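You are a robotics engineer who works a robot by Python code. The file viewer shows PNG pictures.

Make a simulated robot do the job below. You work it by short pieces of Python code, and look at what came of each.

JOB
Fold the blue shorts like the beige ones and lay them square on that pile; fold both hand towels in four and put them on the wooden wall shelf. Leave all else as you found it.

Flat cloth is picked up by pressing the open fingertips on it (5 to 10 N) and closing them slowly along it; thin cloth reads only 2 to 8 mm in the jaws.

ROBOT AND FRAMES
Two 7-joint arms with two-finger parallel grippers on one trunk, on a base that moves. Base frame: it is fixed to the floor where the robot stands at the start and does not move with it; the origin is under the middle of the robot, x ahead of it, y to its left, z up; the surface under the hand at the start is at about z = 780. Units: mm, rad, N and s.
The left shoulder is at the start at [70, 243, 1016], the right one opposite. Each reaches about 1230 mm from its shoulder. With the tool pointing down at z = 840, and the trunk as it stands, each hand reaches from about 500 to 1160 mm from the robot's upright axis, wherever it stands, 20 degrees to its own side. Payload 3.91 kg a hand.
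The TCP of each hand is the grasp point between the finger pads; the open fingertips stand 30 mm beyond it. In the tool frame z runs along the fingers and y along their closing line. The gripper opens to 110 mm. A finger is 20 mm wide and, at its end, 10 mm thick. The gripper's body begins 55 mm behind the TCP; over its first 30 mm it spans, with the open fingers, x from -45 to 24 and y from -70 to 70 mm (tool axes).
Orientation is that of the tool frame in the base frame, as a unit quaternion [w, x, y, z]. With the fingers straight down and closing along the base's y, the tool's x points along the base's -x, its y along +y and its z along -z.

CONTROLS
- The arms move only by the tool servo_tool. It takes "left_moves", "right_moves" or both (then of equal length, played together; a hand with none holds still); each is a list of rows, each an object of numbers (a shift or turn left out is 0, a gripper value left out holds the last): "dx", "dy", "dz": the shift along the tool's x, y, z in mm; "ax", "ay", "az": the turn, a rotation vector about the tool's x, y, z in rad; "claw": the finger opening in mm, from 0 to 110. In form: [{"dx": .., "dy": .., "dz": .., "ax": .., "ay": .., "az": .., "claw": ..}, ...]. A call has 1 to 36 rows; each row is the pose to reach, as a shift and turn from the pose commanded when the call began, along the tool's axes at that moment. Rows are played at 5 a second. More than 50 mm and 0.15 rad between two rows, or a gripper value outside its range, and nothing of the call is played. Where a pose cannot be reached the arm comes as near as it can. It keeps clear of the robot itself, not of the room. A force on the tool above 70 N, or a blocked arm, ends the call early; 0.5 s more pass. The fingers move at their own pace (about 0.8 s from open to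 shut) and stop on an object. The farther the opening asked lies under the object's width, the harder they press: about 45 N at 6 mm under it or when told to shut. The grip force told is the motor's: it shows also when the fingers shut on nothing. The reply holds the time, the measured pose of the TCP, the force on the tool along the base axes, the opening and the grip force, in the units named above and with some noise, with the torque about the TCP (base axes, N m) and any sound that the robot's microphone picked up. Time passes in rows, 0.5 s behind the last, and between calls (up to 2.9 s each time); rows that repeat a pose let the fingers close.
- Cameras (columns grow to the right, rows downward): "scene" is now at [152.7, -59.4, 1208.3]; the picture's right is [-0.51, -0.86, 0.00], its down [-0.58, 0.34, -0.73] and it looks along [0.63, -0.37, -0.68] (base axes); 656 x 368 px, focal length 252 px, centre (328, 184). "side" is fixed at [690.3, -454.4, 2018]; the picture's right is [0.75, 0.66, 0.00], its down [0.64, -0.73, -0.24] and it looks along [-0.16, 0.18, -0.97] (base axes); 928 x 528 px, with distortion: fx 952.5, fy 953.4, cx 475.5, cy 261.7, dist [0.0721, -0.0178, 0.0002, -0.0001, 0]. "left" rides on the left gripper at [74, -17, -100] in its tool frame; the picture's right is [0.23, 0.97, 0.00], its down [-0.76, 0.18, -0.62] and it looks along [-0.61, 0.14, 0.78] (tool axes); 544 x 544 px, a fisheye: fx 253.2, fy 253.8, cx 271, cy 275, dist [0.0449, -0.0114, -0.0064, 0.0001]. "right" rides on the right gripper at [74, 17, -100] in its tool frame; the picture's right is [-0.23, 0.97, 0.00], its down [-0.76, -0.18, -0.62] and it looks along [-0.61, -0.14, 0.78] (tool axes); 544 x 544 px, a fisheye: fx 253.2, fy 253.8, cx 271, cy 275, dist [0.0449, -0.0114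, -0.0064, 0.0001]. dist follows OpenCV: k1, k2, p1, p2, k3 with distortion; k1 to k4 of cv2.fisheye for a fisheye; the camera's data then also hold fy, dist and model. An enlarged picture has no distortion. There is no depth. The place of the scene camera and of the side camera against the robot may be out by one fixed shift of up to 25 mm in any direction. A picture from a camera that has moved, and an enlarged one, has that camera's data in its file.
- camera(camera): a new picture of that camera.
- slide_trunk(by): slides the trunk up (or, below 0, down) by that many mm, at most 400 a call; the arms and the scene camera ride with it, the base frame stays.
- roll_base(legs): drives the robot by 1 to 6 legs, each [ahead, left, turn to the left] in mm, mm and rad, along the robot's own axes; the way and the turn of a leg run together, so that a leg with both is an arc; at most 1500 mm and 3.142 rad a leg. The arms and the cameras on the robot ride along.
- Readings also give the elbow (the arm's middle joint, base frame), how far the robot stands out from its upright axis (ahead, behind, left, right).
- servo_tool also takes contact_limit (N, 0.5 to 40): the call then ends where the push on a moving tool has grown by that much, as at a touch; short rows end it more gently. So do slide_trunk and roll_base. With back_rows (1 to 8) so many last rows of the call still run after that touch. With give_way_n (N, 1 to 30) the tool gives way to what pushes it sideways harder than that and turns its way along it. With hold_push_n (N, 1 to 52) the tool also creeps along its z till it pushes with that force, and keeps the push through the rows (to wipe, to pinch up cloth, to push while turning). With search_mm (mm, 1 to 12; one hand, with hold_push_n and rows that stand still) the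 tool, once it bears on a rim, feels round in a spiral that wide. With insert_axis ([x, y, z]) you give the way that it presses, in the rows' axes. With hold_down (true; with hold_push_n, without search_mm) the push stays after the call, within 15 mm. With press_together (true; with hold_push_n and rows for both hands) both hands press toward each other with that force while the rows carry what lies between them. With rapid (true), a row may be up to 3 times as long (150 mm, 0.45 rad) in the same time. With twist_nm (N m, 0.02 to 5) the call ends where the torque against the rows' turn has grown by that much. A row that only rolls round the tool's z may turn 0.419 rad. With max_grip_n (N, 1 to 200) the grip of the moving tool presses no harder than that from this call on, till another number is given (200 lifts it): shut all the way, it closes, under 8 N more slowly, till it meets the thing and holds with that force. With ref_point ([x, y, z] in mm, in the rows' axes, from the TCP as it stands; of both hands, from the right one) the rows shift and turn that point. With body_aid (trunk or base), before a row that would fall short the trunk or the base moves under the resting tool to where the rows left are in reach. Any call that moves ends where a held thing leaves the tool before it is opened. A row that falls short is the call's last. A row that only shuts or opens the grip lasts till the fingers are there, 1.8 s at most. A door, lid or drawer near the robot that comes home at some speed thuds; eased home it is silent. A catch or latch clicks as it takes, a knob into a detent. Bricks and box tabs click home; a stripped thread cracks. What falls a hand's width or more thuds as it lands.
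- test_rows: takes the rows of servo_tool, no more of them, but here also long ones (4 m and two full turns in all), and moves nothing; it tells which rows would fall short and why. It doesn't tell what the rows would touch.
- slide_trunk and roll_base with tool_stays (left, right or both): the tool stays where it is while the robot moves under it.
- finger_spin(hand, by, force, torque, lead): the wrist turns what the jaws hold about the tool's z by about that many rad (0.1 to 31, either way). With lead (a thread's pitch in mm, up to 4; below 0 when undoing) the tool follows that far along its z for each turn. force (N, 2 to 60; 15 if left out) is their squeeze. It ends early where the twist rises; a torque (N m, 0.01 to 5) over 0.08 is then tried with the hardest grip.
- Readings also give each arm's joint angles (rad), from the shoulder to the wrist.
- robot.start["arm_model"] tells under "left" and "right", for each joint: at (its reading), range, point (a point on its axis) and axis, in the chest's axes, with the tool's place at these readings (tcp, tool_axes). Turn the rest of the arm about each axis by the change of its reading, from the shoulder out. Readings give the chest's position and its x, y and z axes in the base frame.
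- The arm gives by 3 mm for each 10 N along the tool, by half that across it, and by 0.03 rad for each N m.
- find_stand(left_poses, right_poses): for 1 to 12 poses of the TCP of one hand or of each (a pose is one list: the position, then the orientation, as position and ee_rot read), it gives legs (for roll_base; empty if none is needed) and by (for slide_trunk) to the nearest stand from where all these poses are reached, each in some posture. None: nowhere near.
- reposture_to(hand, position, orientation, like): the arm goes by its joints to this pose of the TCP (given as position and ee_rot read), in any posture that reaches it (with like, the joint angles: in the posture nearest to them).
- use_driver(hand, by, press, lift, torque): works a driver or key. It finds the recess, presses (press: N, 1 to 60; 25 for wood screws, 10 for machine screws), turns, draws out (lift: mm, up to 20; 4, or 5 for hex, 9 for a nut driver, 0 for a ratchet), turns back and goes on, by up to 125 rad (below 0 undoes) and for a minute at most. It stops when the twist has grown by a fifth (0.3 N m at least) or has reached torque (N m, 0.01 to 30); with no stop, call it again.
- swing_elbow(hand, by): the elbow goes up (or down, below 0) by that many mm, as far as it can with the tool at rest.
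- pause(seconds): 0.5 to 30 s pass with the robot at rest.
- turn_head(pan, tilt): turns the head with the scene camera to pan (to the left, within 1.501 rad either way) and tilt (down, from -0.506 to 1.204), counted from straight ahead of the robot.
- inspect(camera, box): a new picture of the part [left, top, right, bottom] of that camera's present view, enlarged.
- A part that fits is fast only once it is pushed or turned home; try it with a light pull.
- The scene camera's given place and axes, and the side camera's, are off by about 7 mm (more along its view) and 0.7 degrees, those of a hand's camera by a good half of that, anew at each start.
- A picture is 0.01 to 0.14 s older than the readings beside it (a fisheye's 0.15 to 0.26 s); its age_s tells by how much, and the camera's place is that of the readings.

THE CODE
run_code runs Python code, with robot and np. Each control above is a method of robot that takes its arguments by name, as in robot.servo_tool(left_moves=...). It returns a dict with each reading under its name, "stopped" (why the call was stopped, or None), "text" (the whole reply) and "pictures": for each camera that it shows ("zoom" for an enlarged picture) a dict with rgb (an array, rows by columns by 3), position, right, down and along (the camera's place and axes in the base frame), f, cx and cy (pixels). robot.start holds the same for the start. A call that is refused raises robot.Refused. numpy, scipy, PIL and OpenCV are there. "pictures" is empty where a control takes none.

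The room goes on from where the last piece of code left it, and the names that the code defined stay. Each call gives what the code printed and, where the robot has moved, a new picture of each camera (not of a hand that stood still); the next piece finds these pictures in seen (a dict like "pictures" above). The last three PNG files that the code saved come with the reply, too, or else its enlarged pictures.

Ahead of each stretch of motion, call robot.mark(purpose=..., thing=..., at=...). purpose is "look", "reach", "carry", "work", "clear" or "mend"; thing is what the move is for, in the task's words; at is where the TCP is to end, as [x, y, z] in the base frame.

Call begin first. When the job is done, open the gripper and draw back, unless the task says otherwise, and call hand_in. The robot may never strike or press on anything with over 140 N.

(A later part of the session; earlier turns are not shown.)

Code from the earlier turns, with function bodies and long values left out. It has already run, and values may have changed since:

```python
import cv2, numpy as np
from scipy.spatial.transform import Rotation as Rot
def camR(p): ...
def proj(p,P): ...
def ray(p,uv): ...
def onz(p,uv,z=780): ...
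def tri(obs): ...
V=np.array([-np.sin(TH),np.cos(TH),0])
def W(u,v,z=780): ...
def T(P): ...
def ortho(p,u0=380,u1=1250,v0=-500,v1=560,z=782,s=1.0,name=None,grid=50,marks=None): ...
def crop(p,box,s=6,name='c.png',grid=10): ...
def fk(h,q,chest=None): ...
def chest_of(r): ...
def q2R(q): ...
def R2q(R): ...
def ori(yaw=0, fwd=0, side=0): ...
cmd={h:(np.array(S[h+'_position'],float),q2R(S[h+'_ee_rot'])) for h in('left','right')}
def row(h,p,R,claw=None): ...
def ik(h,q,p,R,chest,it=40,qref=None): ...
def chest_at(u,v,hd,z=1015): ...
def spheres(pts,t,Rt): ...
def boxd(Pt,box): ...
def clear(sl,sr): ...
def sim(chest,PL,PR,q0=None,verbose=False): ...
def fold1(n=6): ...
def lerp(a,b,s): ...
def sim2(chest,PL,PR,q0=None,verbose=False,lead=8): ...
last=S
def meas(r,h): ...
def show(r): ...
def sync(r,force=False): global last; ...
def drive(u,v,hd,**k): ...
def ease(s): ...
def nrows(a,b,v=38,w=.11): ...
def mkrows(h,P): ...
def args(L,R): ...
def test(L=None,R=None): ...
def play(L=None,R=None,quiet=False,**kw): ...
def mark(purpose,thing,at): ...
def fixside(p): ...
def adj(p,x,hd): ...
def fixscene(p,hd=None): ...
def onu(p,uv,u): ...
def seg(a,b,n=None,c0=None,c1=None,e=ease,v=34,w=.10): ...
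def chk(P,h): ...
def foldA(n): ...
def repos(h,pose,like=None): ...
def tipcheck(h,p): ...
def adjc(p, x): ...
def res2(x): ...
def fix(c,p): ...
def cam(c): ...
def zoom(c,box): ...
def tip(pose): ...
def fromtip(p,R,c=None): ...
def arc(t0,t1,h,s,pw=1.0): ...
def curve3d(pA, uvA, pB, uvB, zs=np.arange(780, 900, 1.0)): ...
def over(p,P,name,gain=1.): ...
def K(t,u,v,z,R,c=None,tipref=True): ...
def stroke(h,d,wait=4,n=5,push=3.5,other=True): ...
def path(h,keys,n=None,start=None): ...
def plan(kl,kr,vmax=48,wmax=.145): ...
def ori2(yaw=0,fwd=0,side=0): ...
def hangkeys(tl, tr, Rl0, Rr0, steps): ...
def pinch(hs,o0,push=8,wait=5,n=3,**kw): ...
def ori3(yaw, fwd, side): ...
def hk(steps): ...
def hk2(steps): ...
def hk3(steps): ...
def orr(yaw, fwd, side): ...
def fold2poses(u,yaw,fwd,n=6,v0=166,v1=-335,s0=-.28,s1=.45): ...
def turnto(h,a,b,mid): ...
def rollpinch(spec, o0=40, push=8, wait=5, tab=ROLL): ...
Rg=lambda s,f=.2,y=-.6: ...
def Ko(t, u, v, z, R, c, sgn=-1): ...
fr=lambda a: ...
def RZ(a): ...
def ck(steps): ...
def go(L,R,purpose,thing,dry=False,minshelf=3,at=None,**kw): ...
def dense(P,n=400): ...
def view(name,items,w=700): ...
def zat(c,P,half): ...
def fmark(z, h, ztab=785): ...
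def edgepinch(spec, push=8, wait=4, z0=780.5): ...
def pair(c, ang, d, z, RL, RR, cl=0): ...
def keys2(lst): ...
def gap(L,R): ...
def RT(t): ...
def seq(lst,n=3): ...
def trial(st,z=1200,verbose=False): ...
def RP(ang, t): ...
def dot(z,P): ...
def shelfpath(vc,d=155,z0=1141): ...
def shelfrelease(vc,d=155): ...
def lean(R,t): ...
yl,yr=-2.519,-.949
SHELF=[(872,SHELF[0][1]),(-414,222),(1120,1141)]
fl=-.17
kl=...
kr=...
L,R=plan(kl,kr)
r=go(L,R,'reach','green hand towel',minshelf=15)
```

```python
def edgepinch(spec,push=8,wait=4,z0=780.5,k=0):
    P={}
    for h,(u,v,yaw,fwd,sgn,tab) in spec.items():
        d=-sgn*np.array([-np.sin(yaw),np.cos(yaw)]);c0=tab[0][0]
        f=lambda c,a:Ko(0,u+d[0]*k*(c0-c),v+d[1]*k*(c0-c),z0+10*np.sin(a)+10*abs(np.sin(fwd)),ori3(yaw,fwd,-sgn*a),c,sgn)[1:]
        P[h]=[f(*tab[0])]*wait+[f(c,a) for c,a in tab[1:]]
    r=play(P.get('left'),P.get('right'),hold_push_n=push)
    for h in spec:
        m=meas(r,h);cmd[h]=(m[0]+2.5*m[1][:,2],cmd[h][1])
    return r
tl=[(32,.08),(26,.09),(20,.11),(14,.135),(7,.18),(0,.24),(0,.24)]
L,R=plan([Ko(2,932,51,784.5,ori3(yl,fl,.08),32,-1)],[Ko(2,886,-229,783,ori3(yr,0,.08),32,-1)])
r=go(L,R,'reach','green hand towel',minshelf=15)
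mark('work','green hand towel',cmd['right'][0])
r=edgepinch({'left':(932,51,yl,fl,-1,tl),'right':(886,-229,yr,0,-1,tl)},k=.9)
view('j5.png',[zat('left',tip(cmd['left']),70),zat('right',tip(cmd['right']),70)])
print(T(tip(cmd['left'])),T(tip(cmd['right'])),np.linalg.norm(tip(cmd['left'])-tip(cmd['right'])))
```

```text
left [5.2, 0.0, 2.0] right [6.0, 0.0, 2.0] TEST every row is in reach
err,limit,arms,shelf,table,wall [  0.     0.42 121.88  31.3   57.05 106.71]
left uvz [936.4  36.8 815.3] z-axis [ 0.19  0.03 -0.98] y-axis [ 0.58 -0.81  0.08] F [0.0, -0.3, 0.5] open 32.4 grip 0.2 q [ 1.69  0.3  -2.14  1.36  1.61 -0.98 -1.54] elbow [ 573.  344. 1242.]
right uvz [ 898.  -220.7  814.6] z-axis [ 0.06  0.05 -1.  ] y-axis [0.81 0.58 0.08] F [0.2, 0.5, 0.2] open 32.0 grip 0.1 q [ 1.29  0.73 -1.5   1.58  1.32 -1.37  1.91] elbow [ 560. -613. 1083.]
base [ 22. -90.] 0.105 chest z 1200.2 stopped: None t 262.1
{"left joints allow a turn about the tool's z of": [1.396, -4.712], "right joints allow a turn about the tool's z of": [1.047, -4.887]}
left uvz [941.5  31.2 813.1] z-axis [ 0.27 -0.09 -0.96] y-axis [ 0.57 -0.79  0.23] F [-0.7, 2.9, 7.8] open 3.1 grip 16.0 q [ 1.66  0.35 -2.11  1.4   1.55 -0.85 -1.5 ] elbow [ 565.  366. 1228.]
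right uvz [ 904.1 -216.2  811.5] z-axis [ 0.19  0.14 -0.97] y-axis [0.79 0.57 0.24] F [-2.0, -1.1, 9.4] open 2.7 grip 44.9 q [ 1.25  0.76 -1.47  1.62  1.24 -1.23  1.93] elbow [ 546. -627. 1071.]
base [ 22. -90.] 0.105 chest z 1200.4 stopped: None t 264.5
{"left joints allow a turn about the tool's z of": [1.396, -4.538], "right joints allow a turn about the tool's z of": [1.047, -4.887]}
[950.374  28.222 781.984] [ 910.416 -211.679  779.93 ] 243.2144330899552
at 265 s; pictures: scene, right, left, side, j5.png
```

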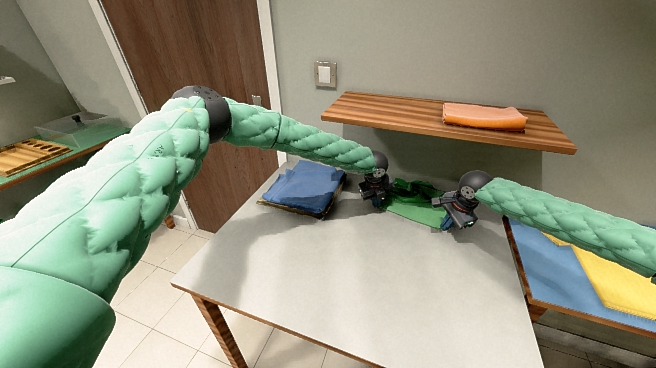

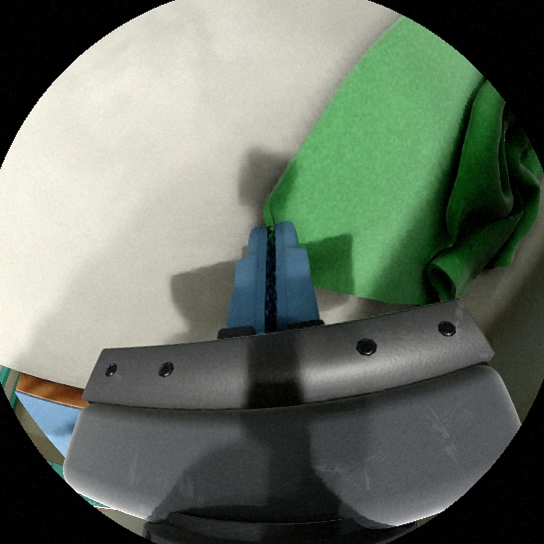

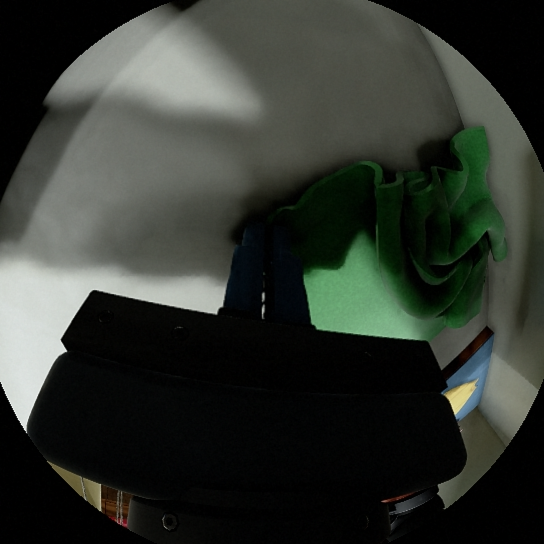

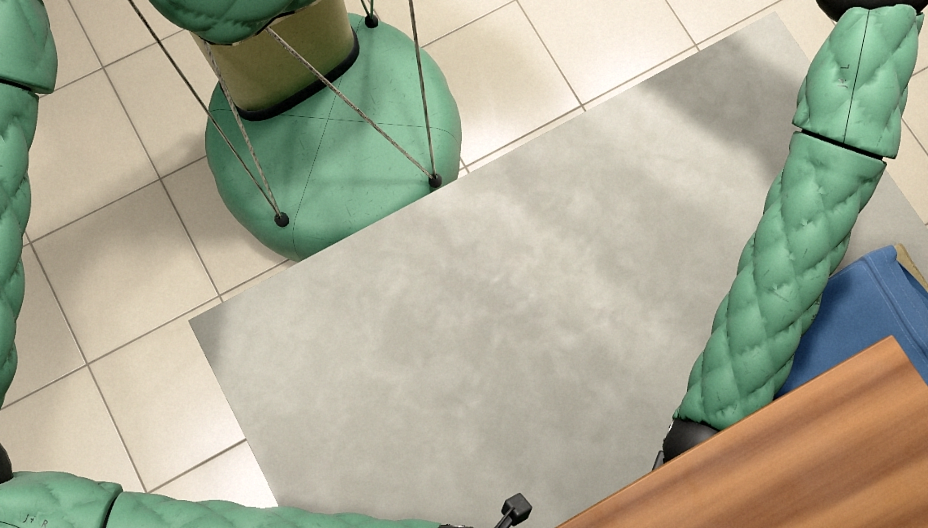

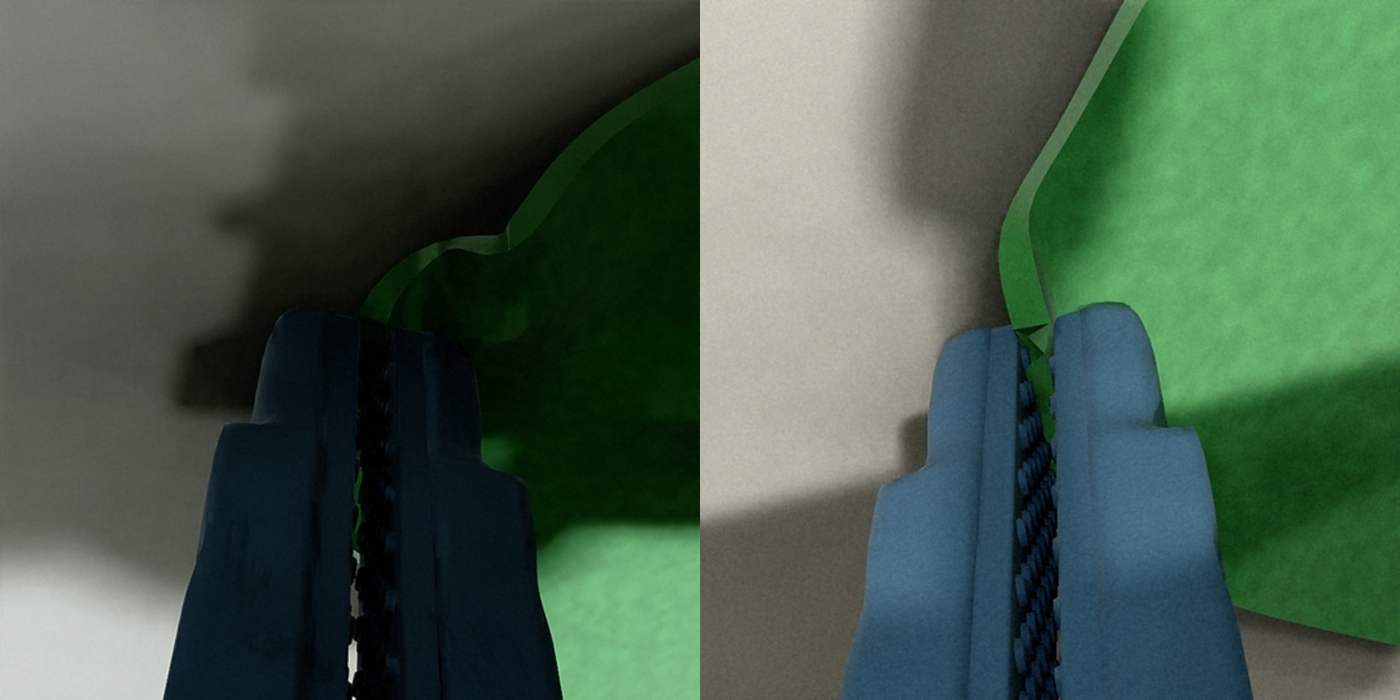

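```python
def bright(z,g=.5): return (255*(z['rgb']/255.)**g).astype(np.uint8)
z0_=zat('left',tip(cmd['left']),45);view('j6.png',[bright(z0_,.45)])
tL=T(tip(cmd['left']));tR=T(tip(cmd['right']));c0=(tL+tR)[:2]/2;a0=np.arctan2(*(tR-tL)[[1,0]]);print(c0,a0)
kl,kr=keys2([(1,c0+[-3,0],a0,240,789,cmd['left'][1],cmd['right'][1]),(7,(800,-95),-1.6,228,822,lean(ori3(-2.25,0,.1),.25),lean(ori3(-.85,0,.1),.2))])
L,R=plan(kl,kr);print(gap(L,R))
r=go(L,R,'work','green hand towel',minshelf=15)
view('j7.png',[bright(zat('left',tip(cmd['left']),70),.7),zat('right',tip(cmd['right']),70)])
```

```text
[930.395 -91.729] -1.735843874881308
[240. 237. 234. 232. 230. 228. 228.]
left [35.0, 0.058, 7.0] right [27.6, 0.038, 7.0] TEST every row is in reach
err,limit,arms,shelf,table,wall [  0.     0.38 112.07  39.99  64.26 130.96]
left uvz [793.9  20.3 849.6] z-axis [ 0.32 -0.06 -0.94] y-axis [ 0.72 -0.63  0.29] F [0.4, -0.6, 0.4] open 2.7 grip 15.6 q [ 1.78  0.46 -2.17  1.84  1.25 -0.89 -0.84] elbow [ 532.  422. 1287.]
right uvz [ 788.7 -211.3  849.5] z-axis [ 0.27  0.07 -0.96] y-axis [0.71 0.66 0.24] F [0.4, -0.2, -0.2] open 2.7 grip 44.8 q [ 1.27  0.87 -1.51  1.96  1.08 -1.33  2.08] elbow [ 515. -674. 1091.]
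base [ 22. -90.] 0.105 chest z 1200.9 stopped: None t 266.4
{"left joints allow a turn about the tool's z of": [2.269, -5.061], "right joints allow a turn about the tool's z of": [1.047, -5.236]}
at 267 s; pictures: scene, right, left, side, j6.png, j7.png
```

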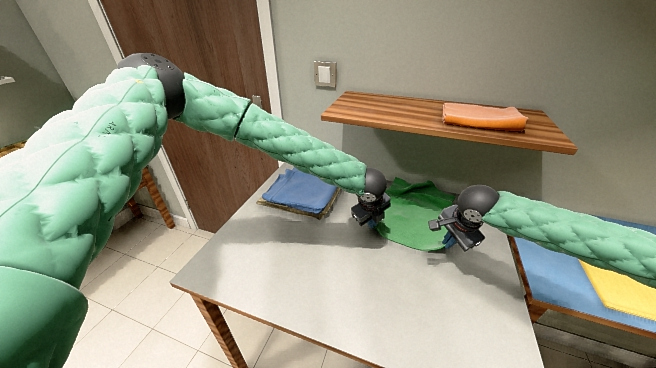

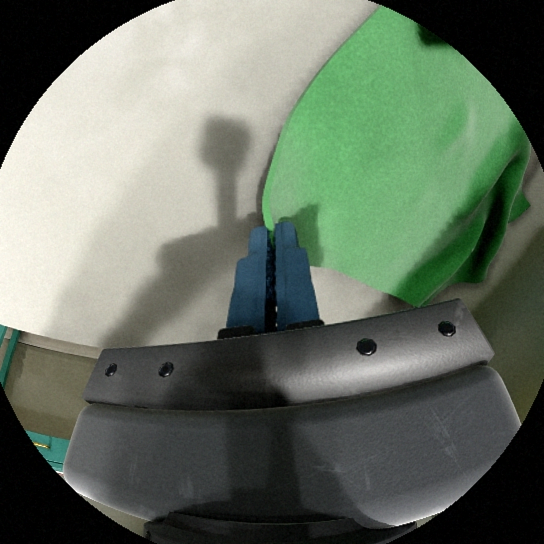

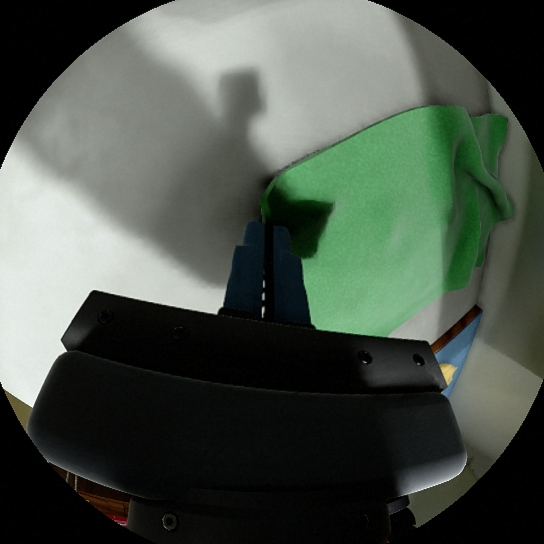

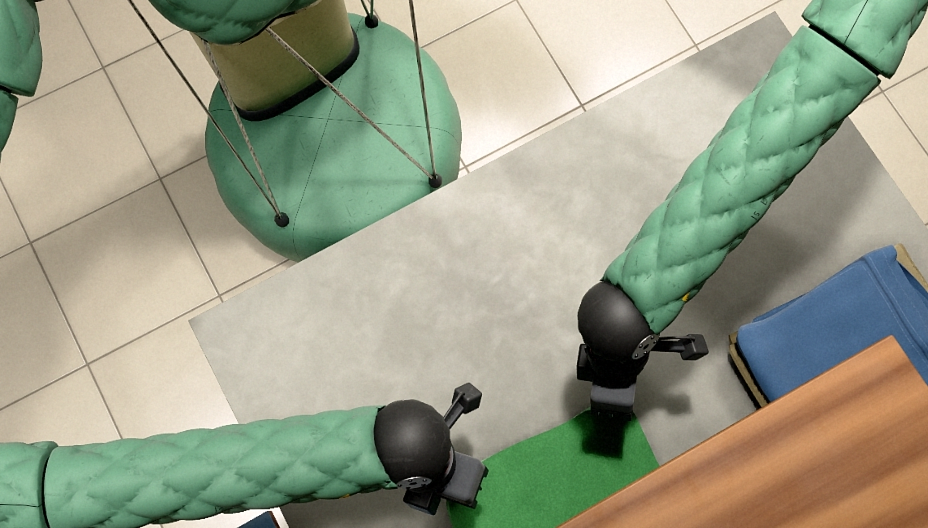

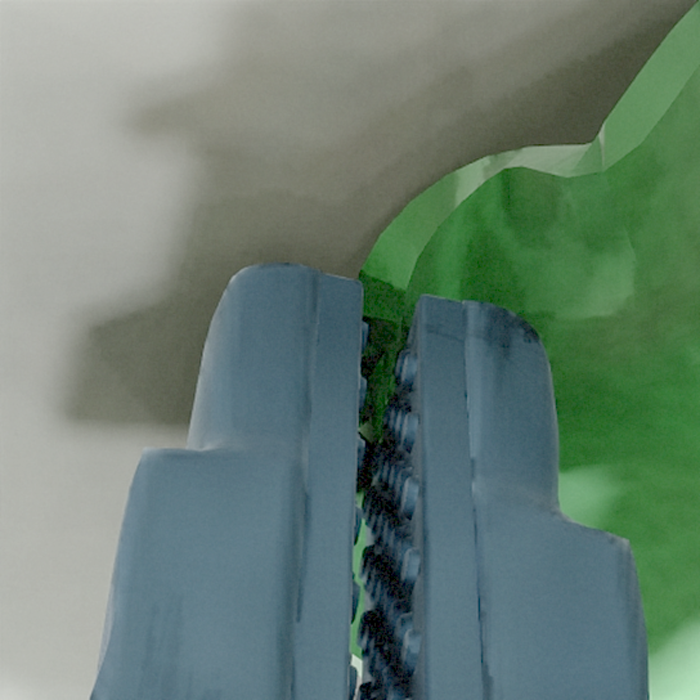

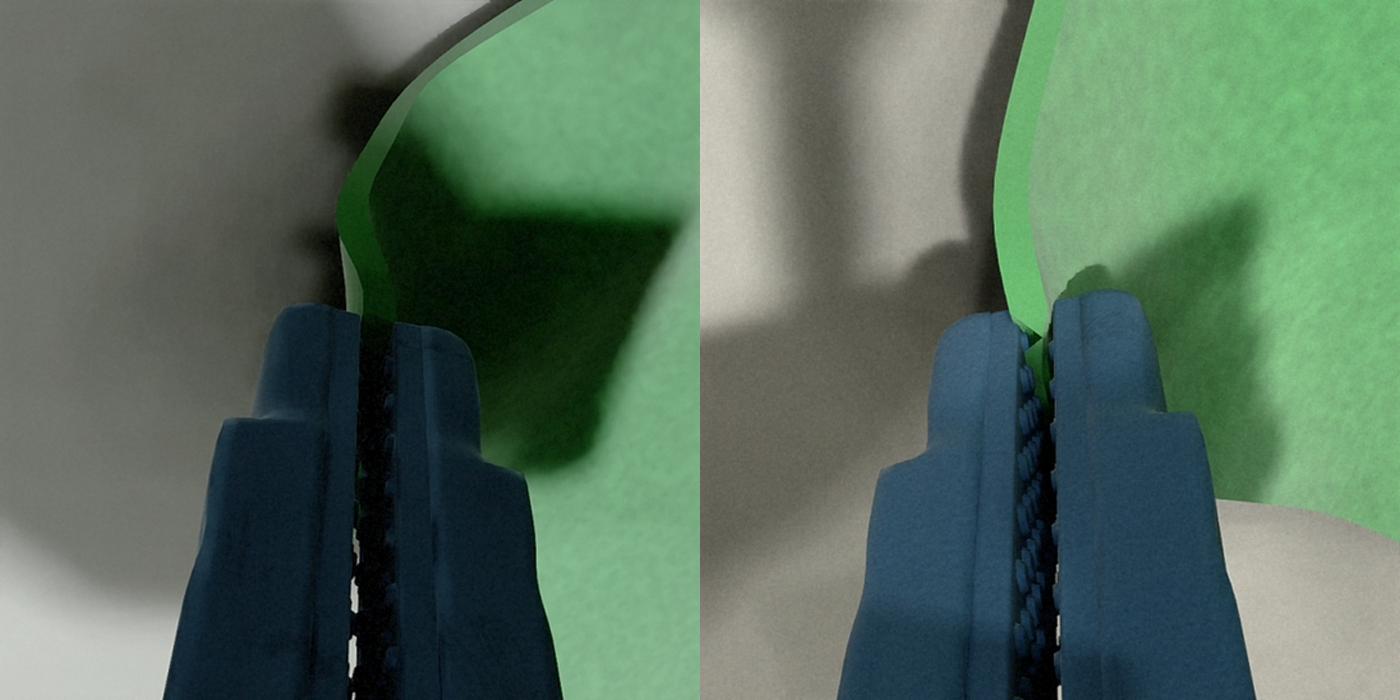

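```python
kl,kr=keys2([(4,(715,-110),-1.4,229,890,lean(ori3(-1.85,0,.05),.15),lean(ori3(-.8,0,.05),.12)),
             (10,(665,-150),-.7,230,1050,ori3(-1.0,0,0),ori3(-.35,0,0)),
             (17,(645,-200),0,231,1212,ori3(-.15,0,0),ori3(.15,0,0))])
L,R=plan(kl,kr);print(gap(L,R))
r=go(L,R,'work','green hand towel',minshelf=15)
view('j8.png',[zoom('left',[170,90,370,290]),zoom('right',[170,90,370,290])])
view('j9.png',[zat('scene',W(645,-200,1000),120)])
```

```text
[229. 230. 230. 230. 228. 226. 225. 226. 227. 229. 230. 229. 225. 223. 222. 224. 227. 230. 231.]
left [36.5, 0.145, 19.0] right [27.9, 0.085, 19.0] TEST every row is in reach
err,limit,arms,shelf,table,wall [  0.05   0.21  71.57  63.22 110.05 296.85]
left uvz [ 529.1 -201.2 1241.4] z-axis [-0.  0. -1.] y-axis [0.15 0.99 0.  ] F [0.1, -0.2, -0.4] open 2.7 grip 15.1 q [ 2.31  0.22 -1.78  2.01  2.23 -1.28  1.35] elbow [ 454.  283. 1558.]
right uvz [ 760.6 -199.3 1241.2] z-axis [-0. -0. -1.] y-axis [-0.15  0.99 -0.  ] F [0.4, 0.0, -0.6] open 2.3 grip 45.2 q [ 1.82  0.78 -1.43  1.85  1.82 -1.82  1.06] elbow [ 547. -635. 1306.]
base [ 22. -90.] 0.105 chest z 1199.9 stopped: None t 271.0
{"left joints allow a turn about the tool's z of": [4.538, -2.094], "right joints allow a turn about the tool's z of": [1.92, -4.014]}
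at 275 s; pictures: scene, right, left, side, j8.png, j9.png
```

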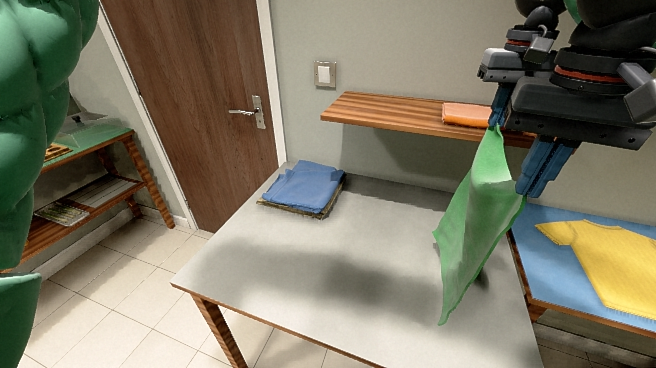

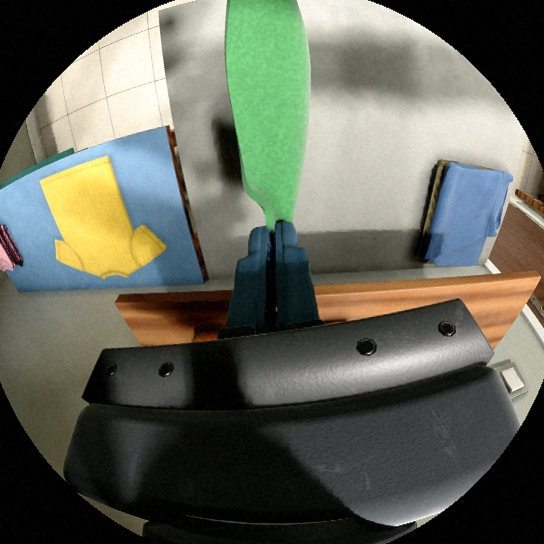

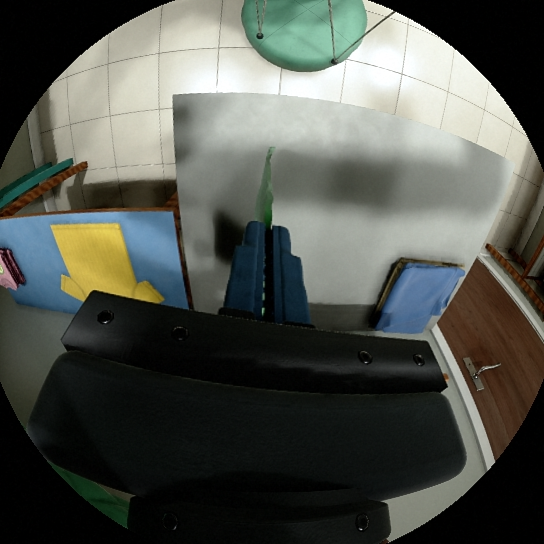

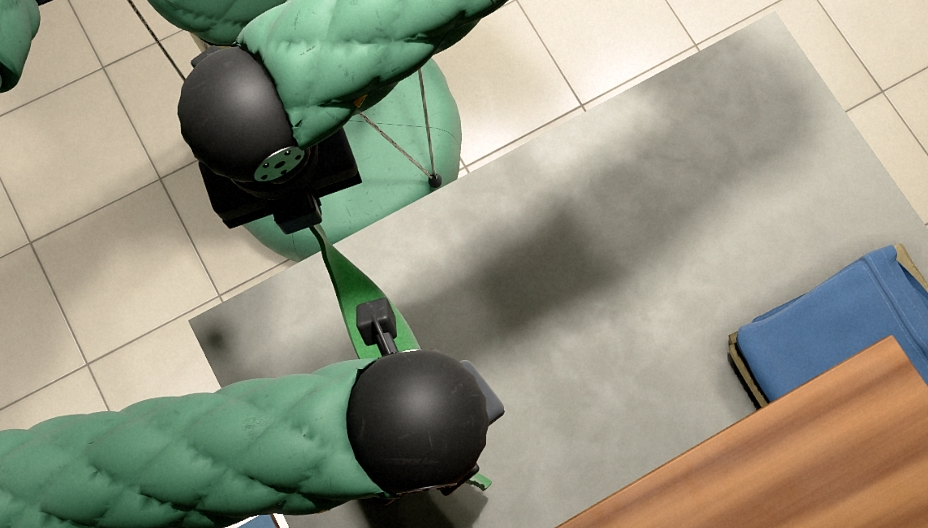

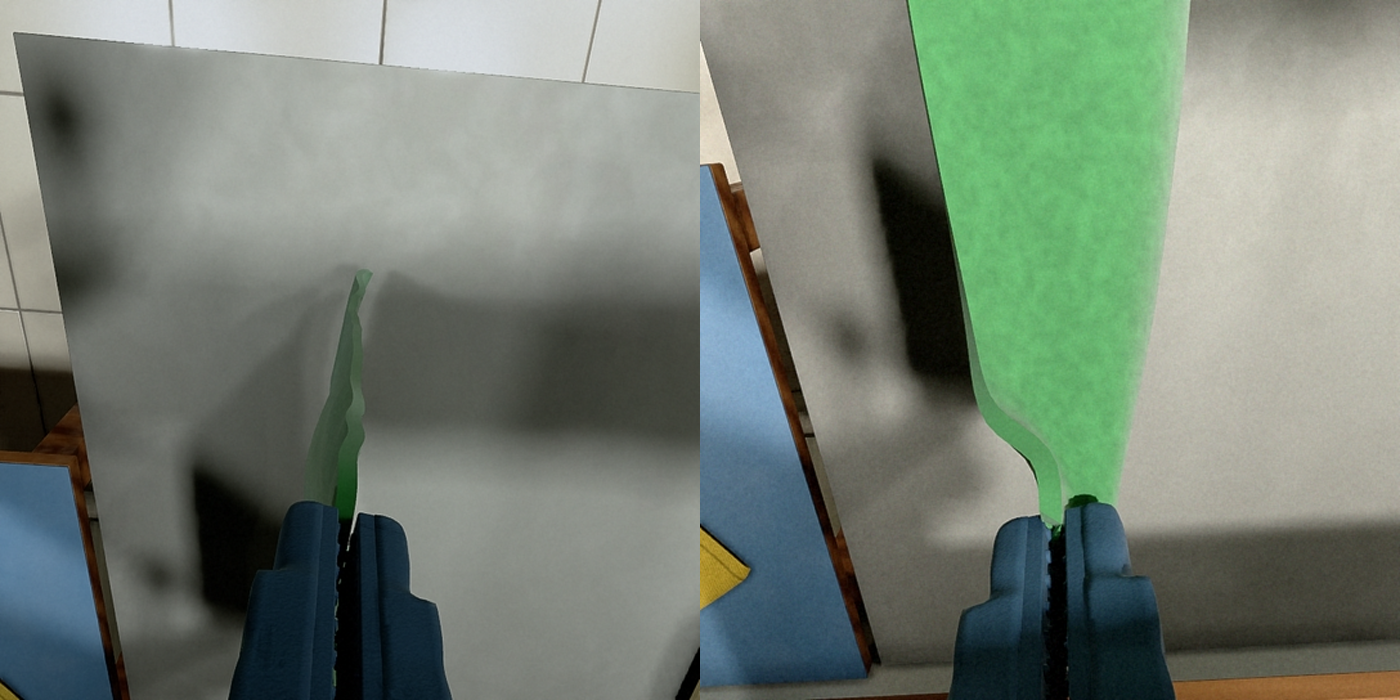

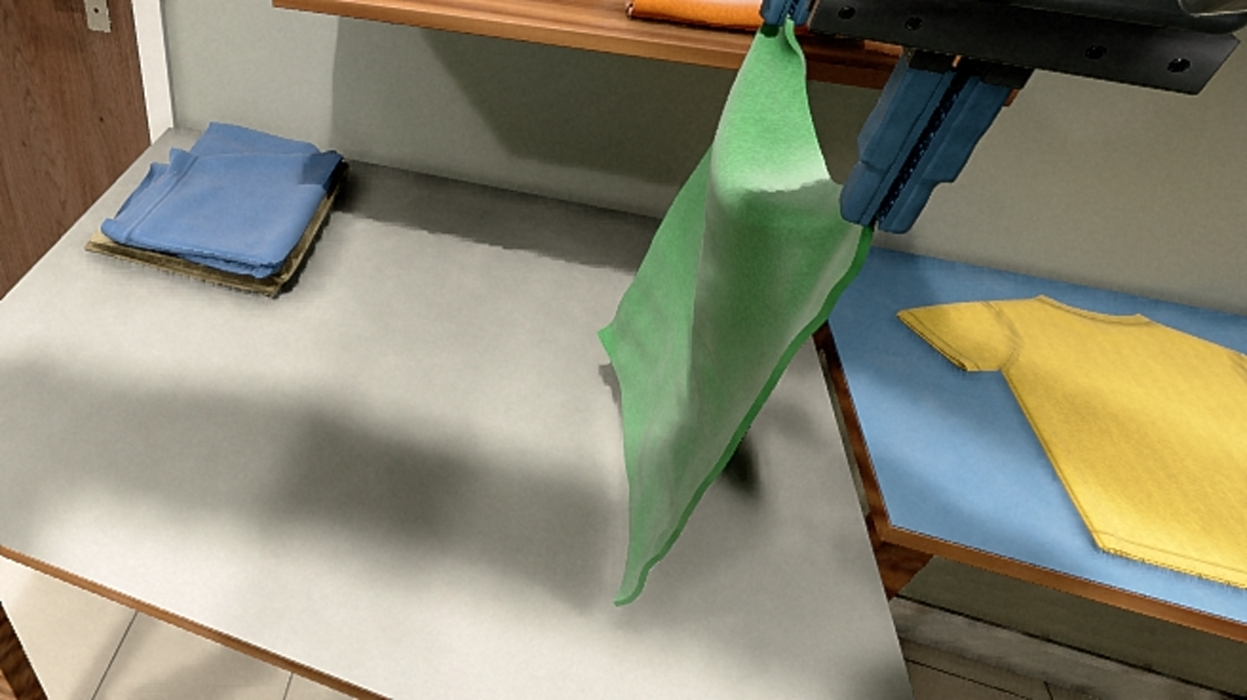

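```python
pc=cam('scene');pl=cam('left');pr=cam('right');ps=cam('side')
a,e=tri([(pc,(440,324)),(pl,(272,147))]);print('near bottom',T(a).round(),e)
b,e=tri([(pc,(433,232)),(ps,(490,486))]);print('far bottom',T(b).round(),e,np.linalg.norm(a-b))
zb_=min(T(a)[2],T(b)[2]);hang=1211-zb_;print(hang)
if 370<hang<425:
    RL=cmd['left'][1];RR=cmd['right'][1];zc_=780+hang
    kl,kr=keys2([(3,(645,-150),0,239,zc_-2,RL,RR),(7,(645,-42),0,240,zc_-92,RL,RR),(12,(645,80),0,240,zc_-202,RL,RR)])
    L,R=plan(kl,kr);print(gap(L,R))
    r=go(L,R,'work','green hand towel')
    ps=cam('side');pc=cam('scene');pl=cam('left');pr=cam('right')
    view('k1.png',[ortho(ps,450,850,-250,150,784,1.75),ortho(pc,450,850,-250,150,784,1.75)])
    view('k2.png',[ortho(pl,450,850,-250,150,784,1.75),ortho(pr,450,850,-250,150,784,1.75)])
```

```text
near bottom [ 545. -192.  811.] [1.4, 1.4]
far bottom [ 814. -165.  837.] [1.5, 1.5] 271.6469466212002
399.8379916411976
[233. 237. 239. 239. 240. 240. 240. 240. 240. 240. 240. 240.]
left [43.5, 0.0, 12.0] right [43.5, 0.0, 12.0] TEST every row is in reach
err,limit,arms,shelf,table,wall [  0.03   0.15  82.95  57.39 250.84 300.  ]
left uvz [ 525.2   78.6 1006.3] z-axis [-0. -0. -1.] y-axis [ 0.15  0.99 -0.  ] F [0.1, 0.0, 0.1] open 2.7 grip 15.2 q [ 2.16  0.68 -2.2   2.38  1.72 -1.1   1.27] elbow [ 410.  511. 1426.]
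right uvz [ 764.7   80.4 1004.8] z-axis [-0. -0. -1.] y-axis [-0.15  0.99 -0.  ] F [0.5, -0.2, -0.5] open 2.3 grip 45.0 q [ 1.59  0.34 -1.58  1.67  1.57 -1.56  1.29] elbow [ 651. -412. 1208.]
base [ 22. -90.] 0.105 chest z 1199.7 stopped: None t 278.1
{"left joints allow a turn about the tool's z of": [4.189, -1.745], "right joints allow a turn about the tool's z of": [1.745, -4.189]}
at 278 s; pictures: scene, right, left, side, k1.png, k2.png
```

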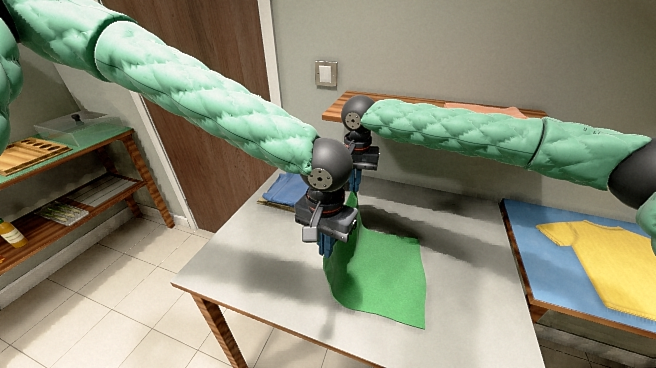

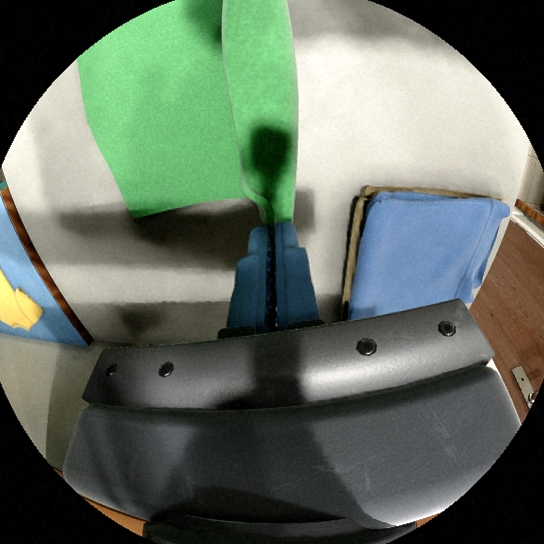

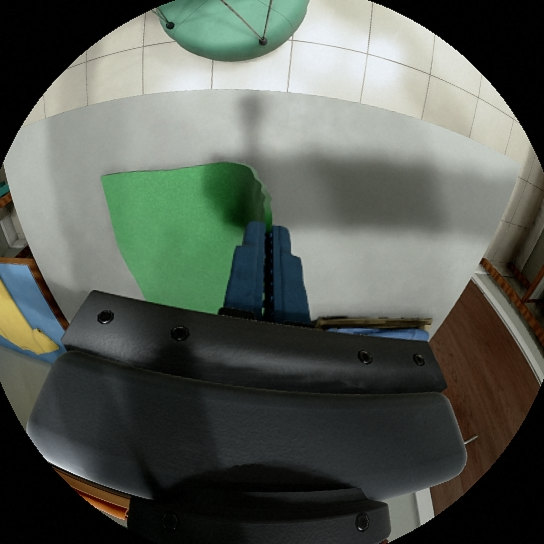

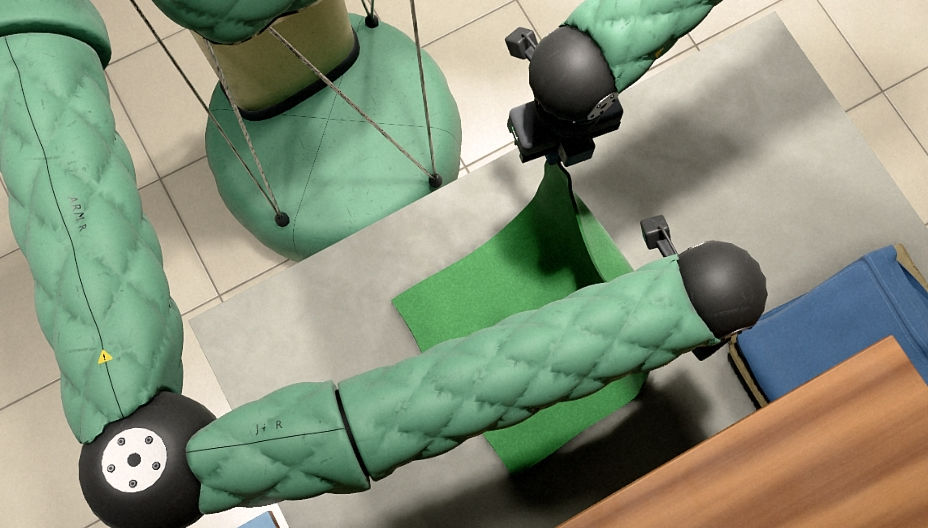

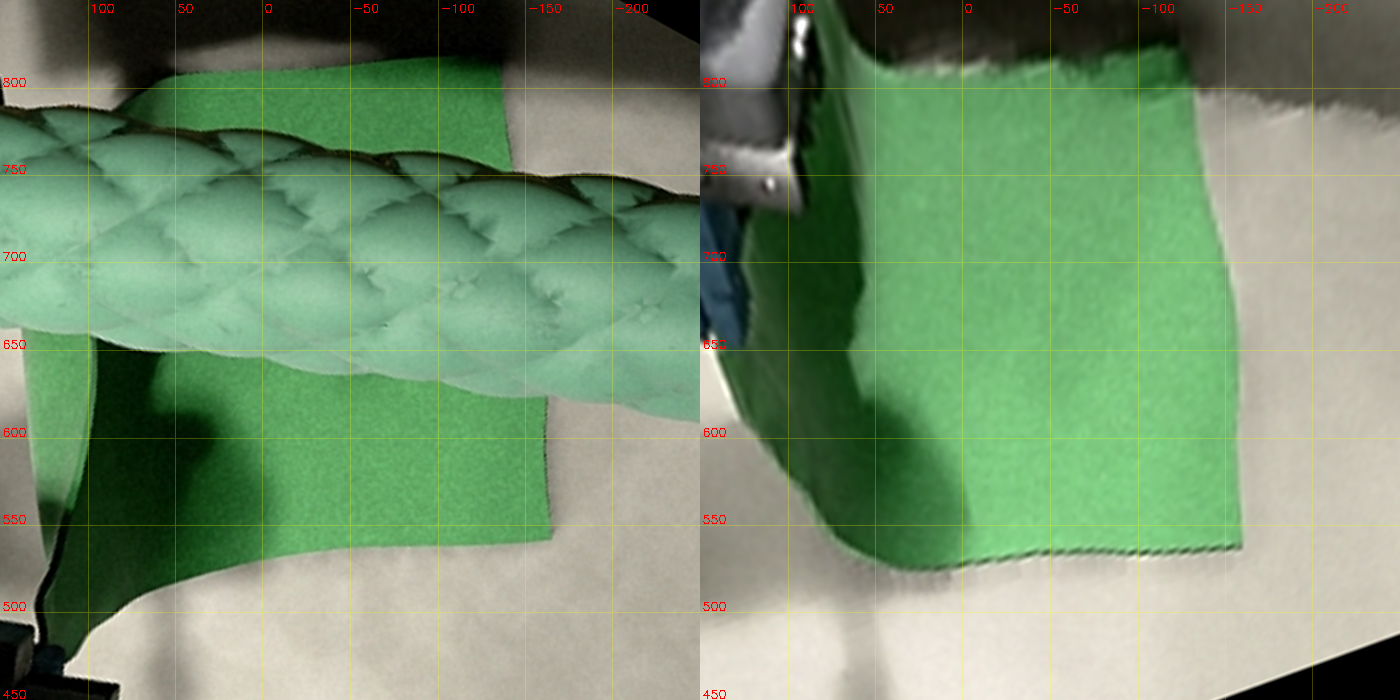

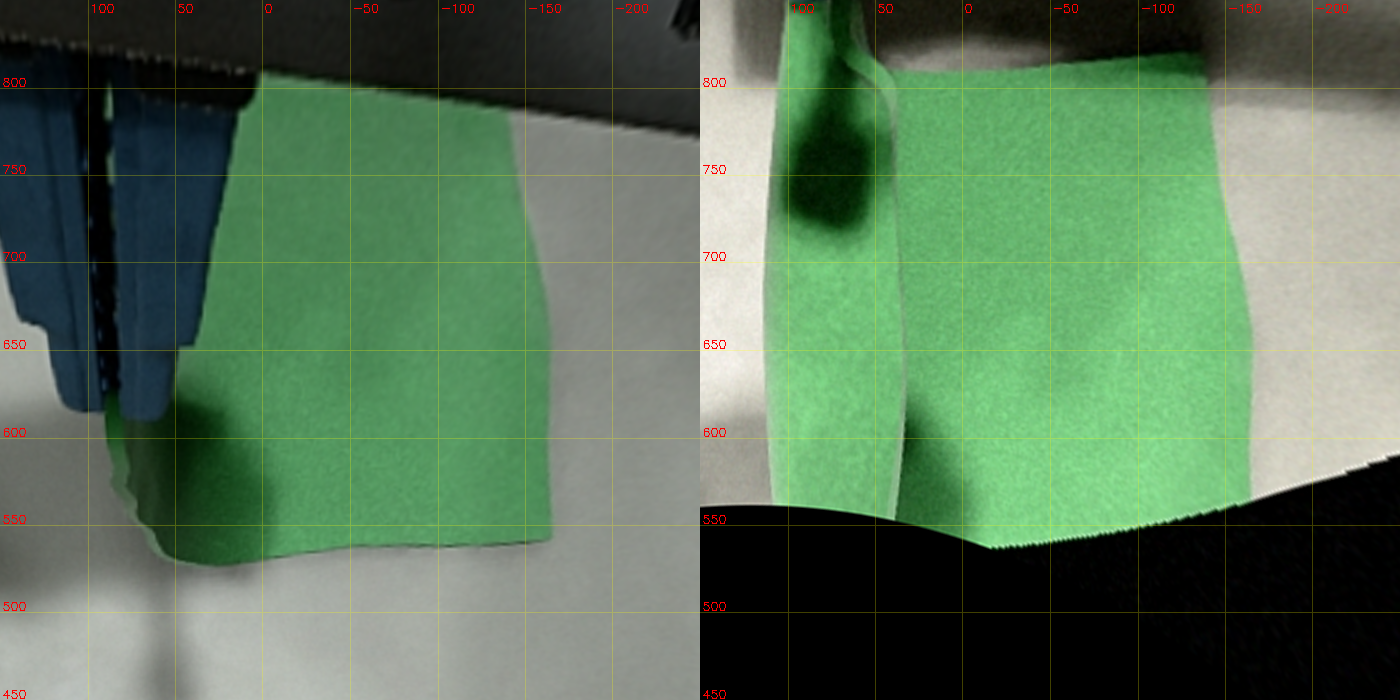

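```python
kl,kr=keys2([(3,(652,15),.04,246,952,ori3(-.22,0,.15),ori3(.18,0,.12)),
             (6,(662,-55),.08,248,900,ori3(-.38,0,.33),ori3(.25,0,.28)),
             (9,(671,-112),.115,248,838,ori3(-.55,0,.48),ori3(.42,0,.45)),
             (12,(675.5,-136),.128,249,804,ori3(-.65,0,.55),ori3(.78,0,.55))])
L,R=plan(kl,kr);print(gap(L,R))
r=go(L,R,'work','green hand towel',minshelf=15)
if r is None: w=sim(chest_of(last),L,R,last,verbose=True)
else:
    ps=cam('side');pc=cam('scene')
    view('k3.png',[ortho(ps,450,850,-250,150,786,1.75),ortho(pc,450,850,-250,150,786,1.75)])
    view('k4.png',[zat('left',tip(cmd['left']),100),zat('right',tip(cmd['right']),100)])
    view('k5.png',[zat('scene',W(660,-60,790),65)])
```

```text
[241. 243. 246. 247. 247. 248. 248. 248. 248. 248. 249. 249. 249.]
left [31.4, 0.078, 13.0] right [29.4, 0.142, 13.0] TEST every row is in reach
err,limit,arms,shelf,table,wall [  0.03   0.17  92.7   24.15  52.43 187.09]
left uvz [ 542.4 -166.1  828.1] z-axis [ 0.31  0.42 -0.85] y-axis [0.52 0.68 0.52] F [0.1, -0.4, 0.3] open 2.7 grip 15.0 q [ 1.86 -0.14 -2.22  2.04  1.41 -1.38  1.4 ] elbow [ 589.  109. 1332.]
right uvz [ 810.5 -131.3  827.7] z-axis [-0.37  0.37 -0.85] y-axis [-0.6   0.6   0.52] F [0.6, 0.1, -0.7] open 2.3 grip 44.9 q [ 1.24  0.69 -1.47  1.57  1.86 -1.37  0.12] elbow [ 566. -592. 1063.]
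base [ 22. -90.] 0.105 chest z 1201.1 stopped: None t 282.2
{"left joints allow a turn about the tool's z of": [4.363, -1.745], "right joints allow a turn about the tool's z of": [2.967, -3.142]}
at 282 s; pictures: scene, right, left, side, k3.png, k4.png, k5.png
```

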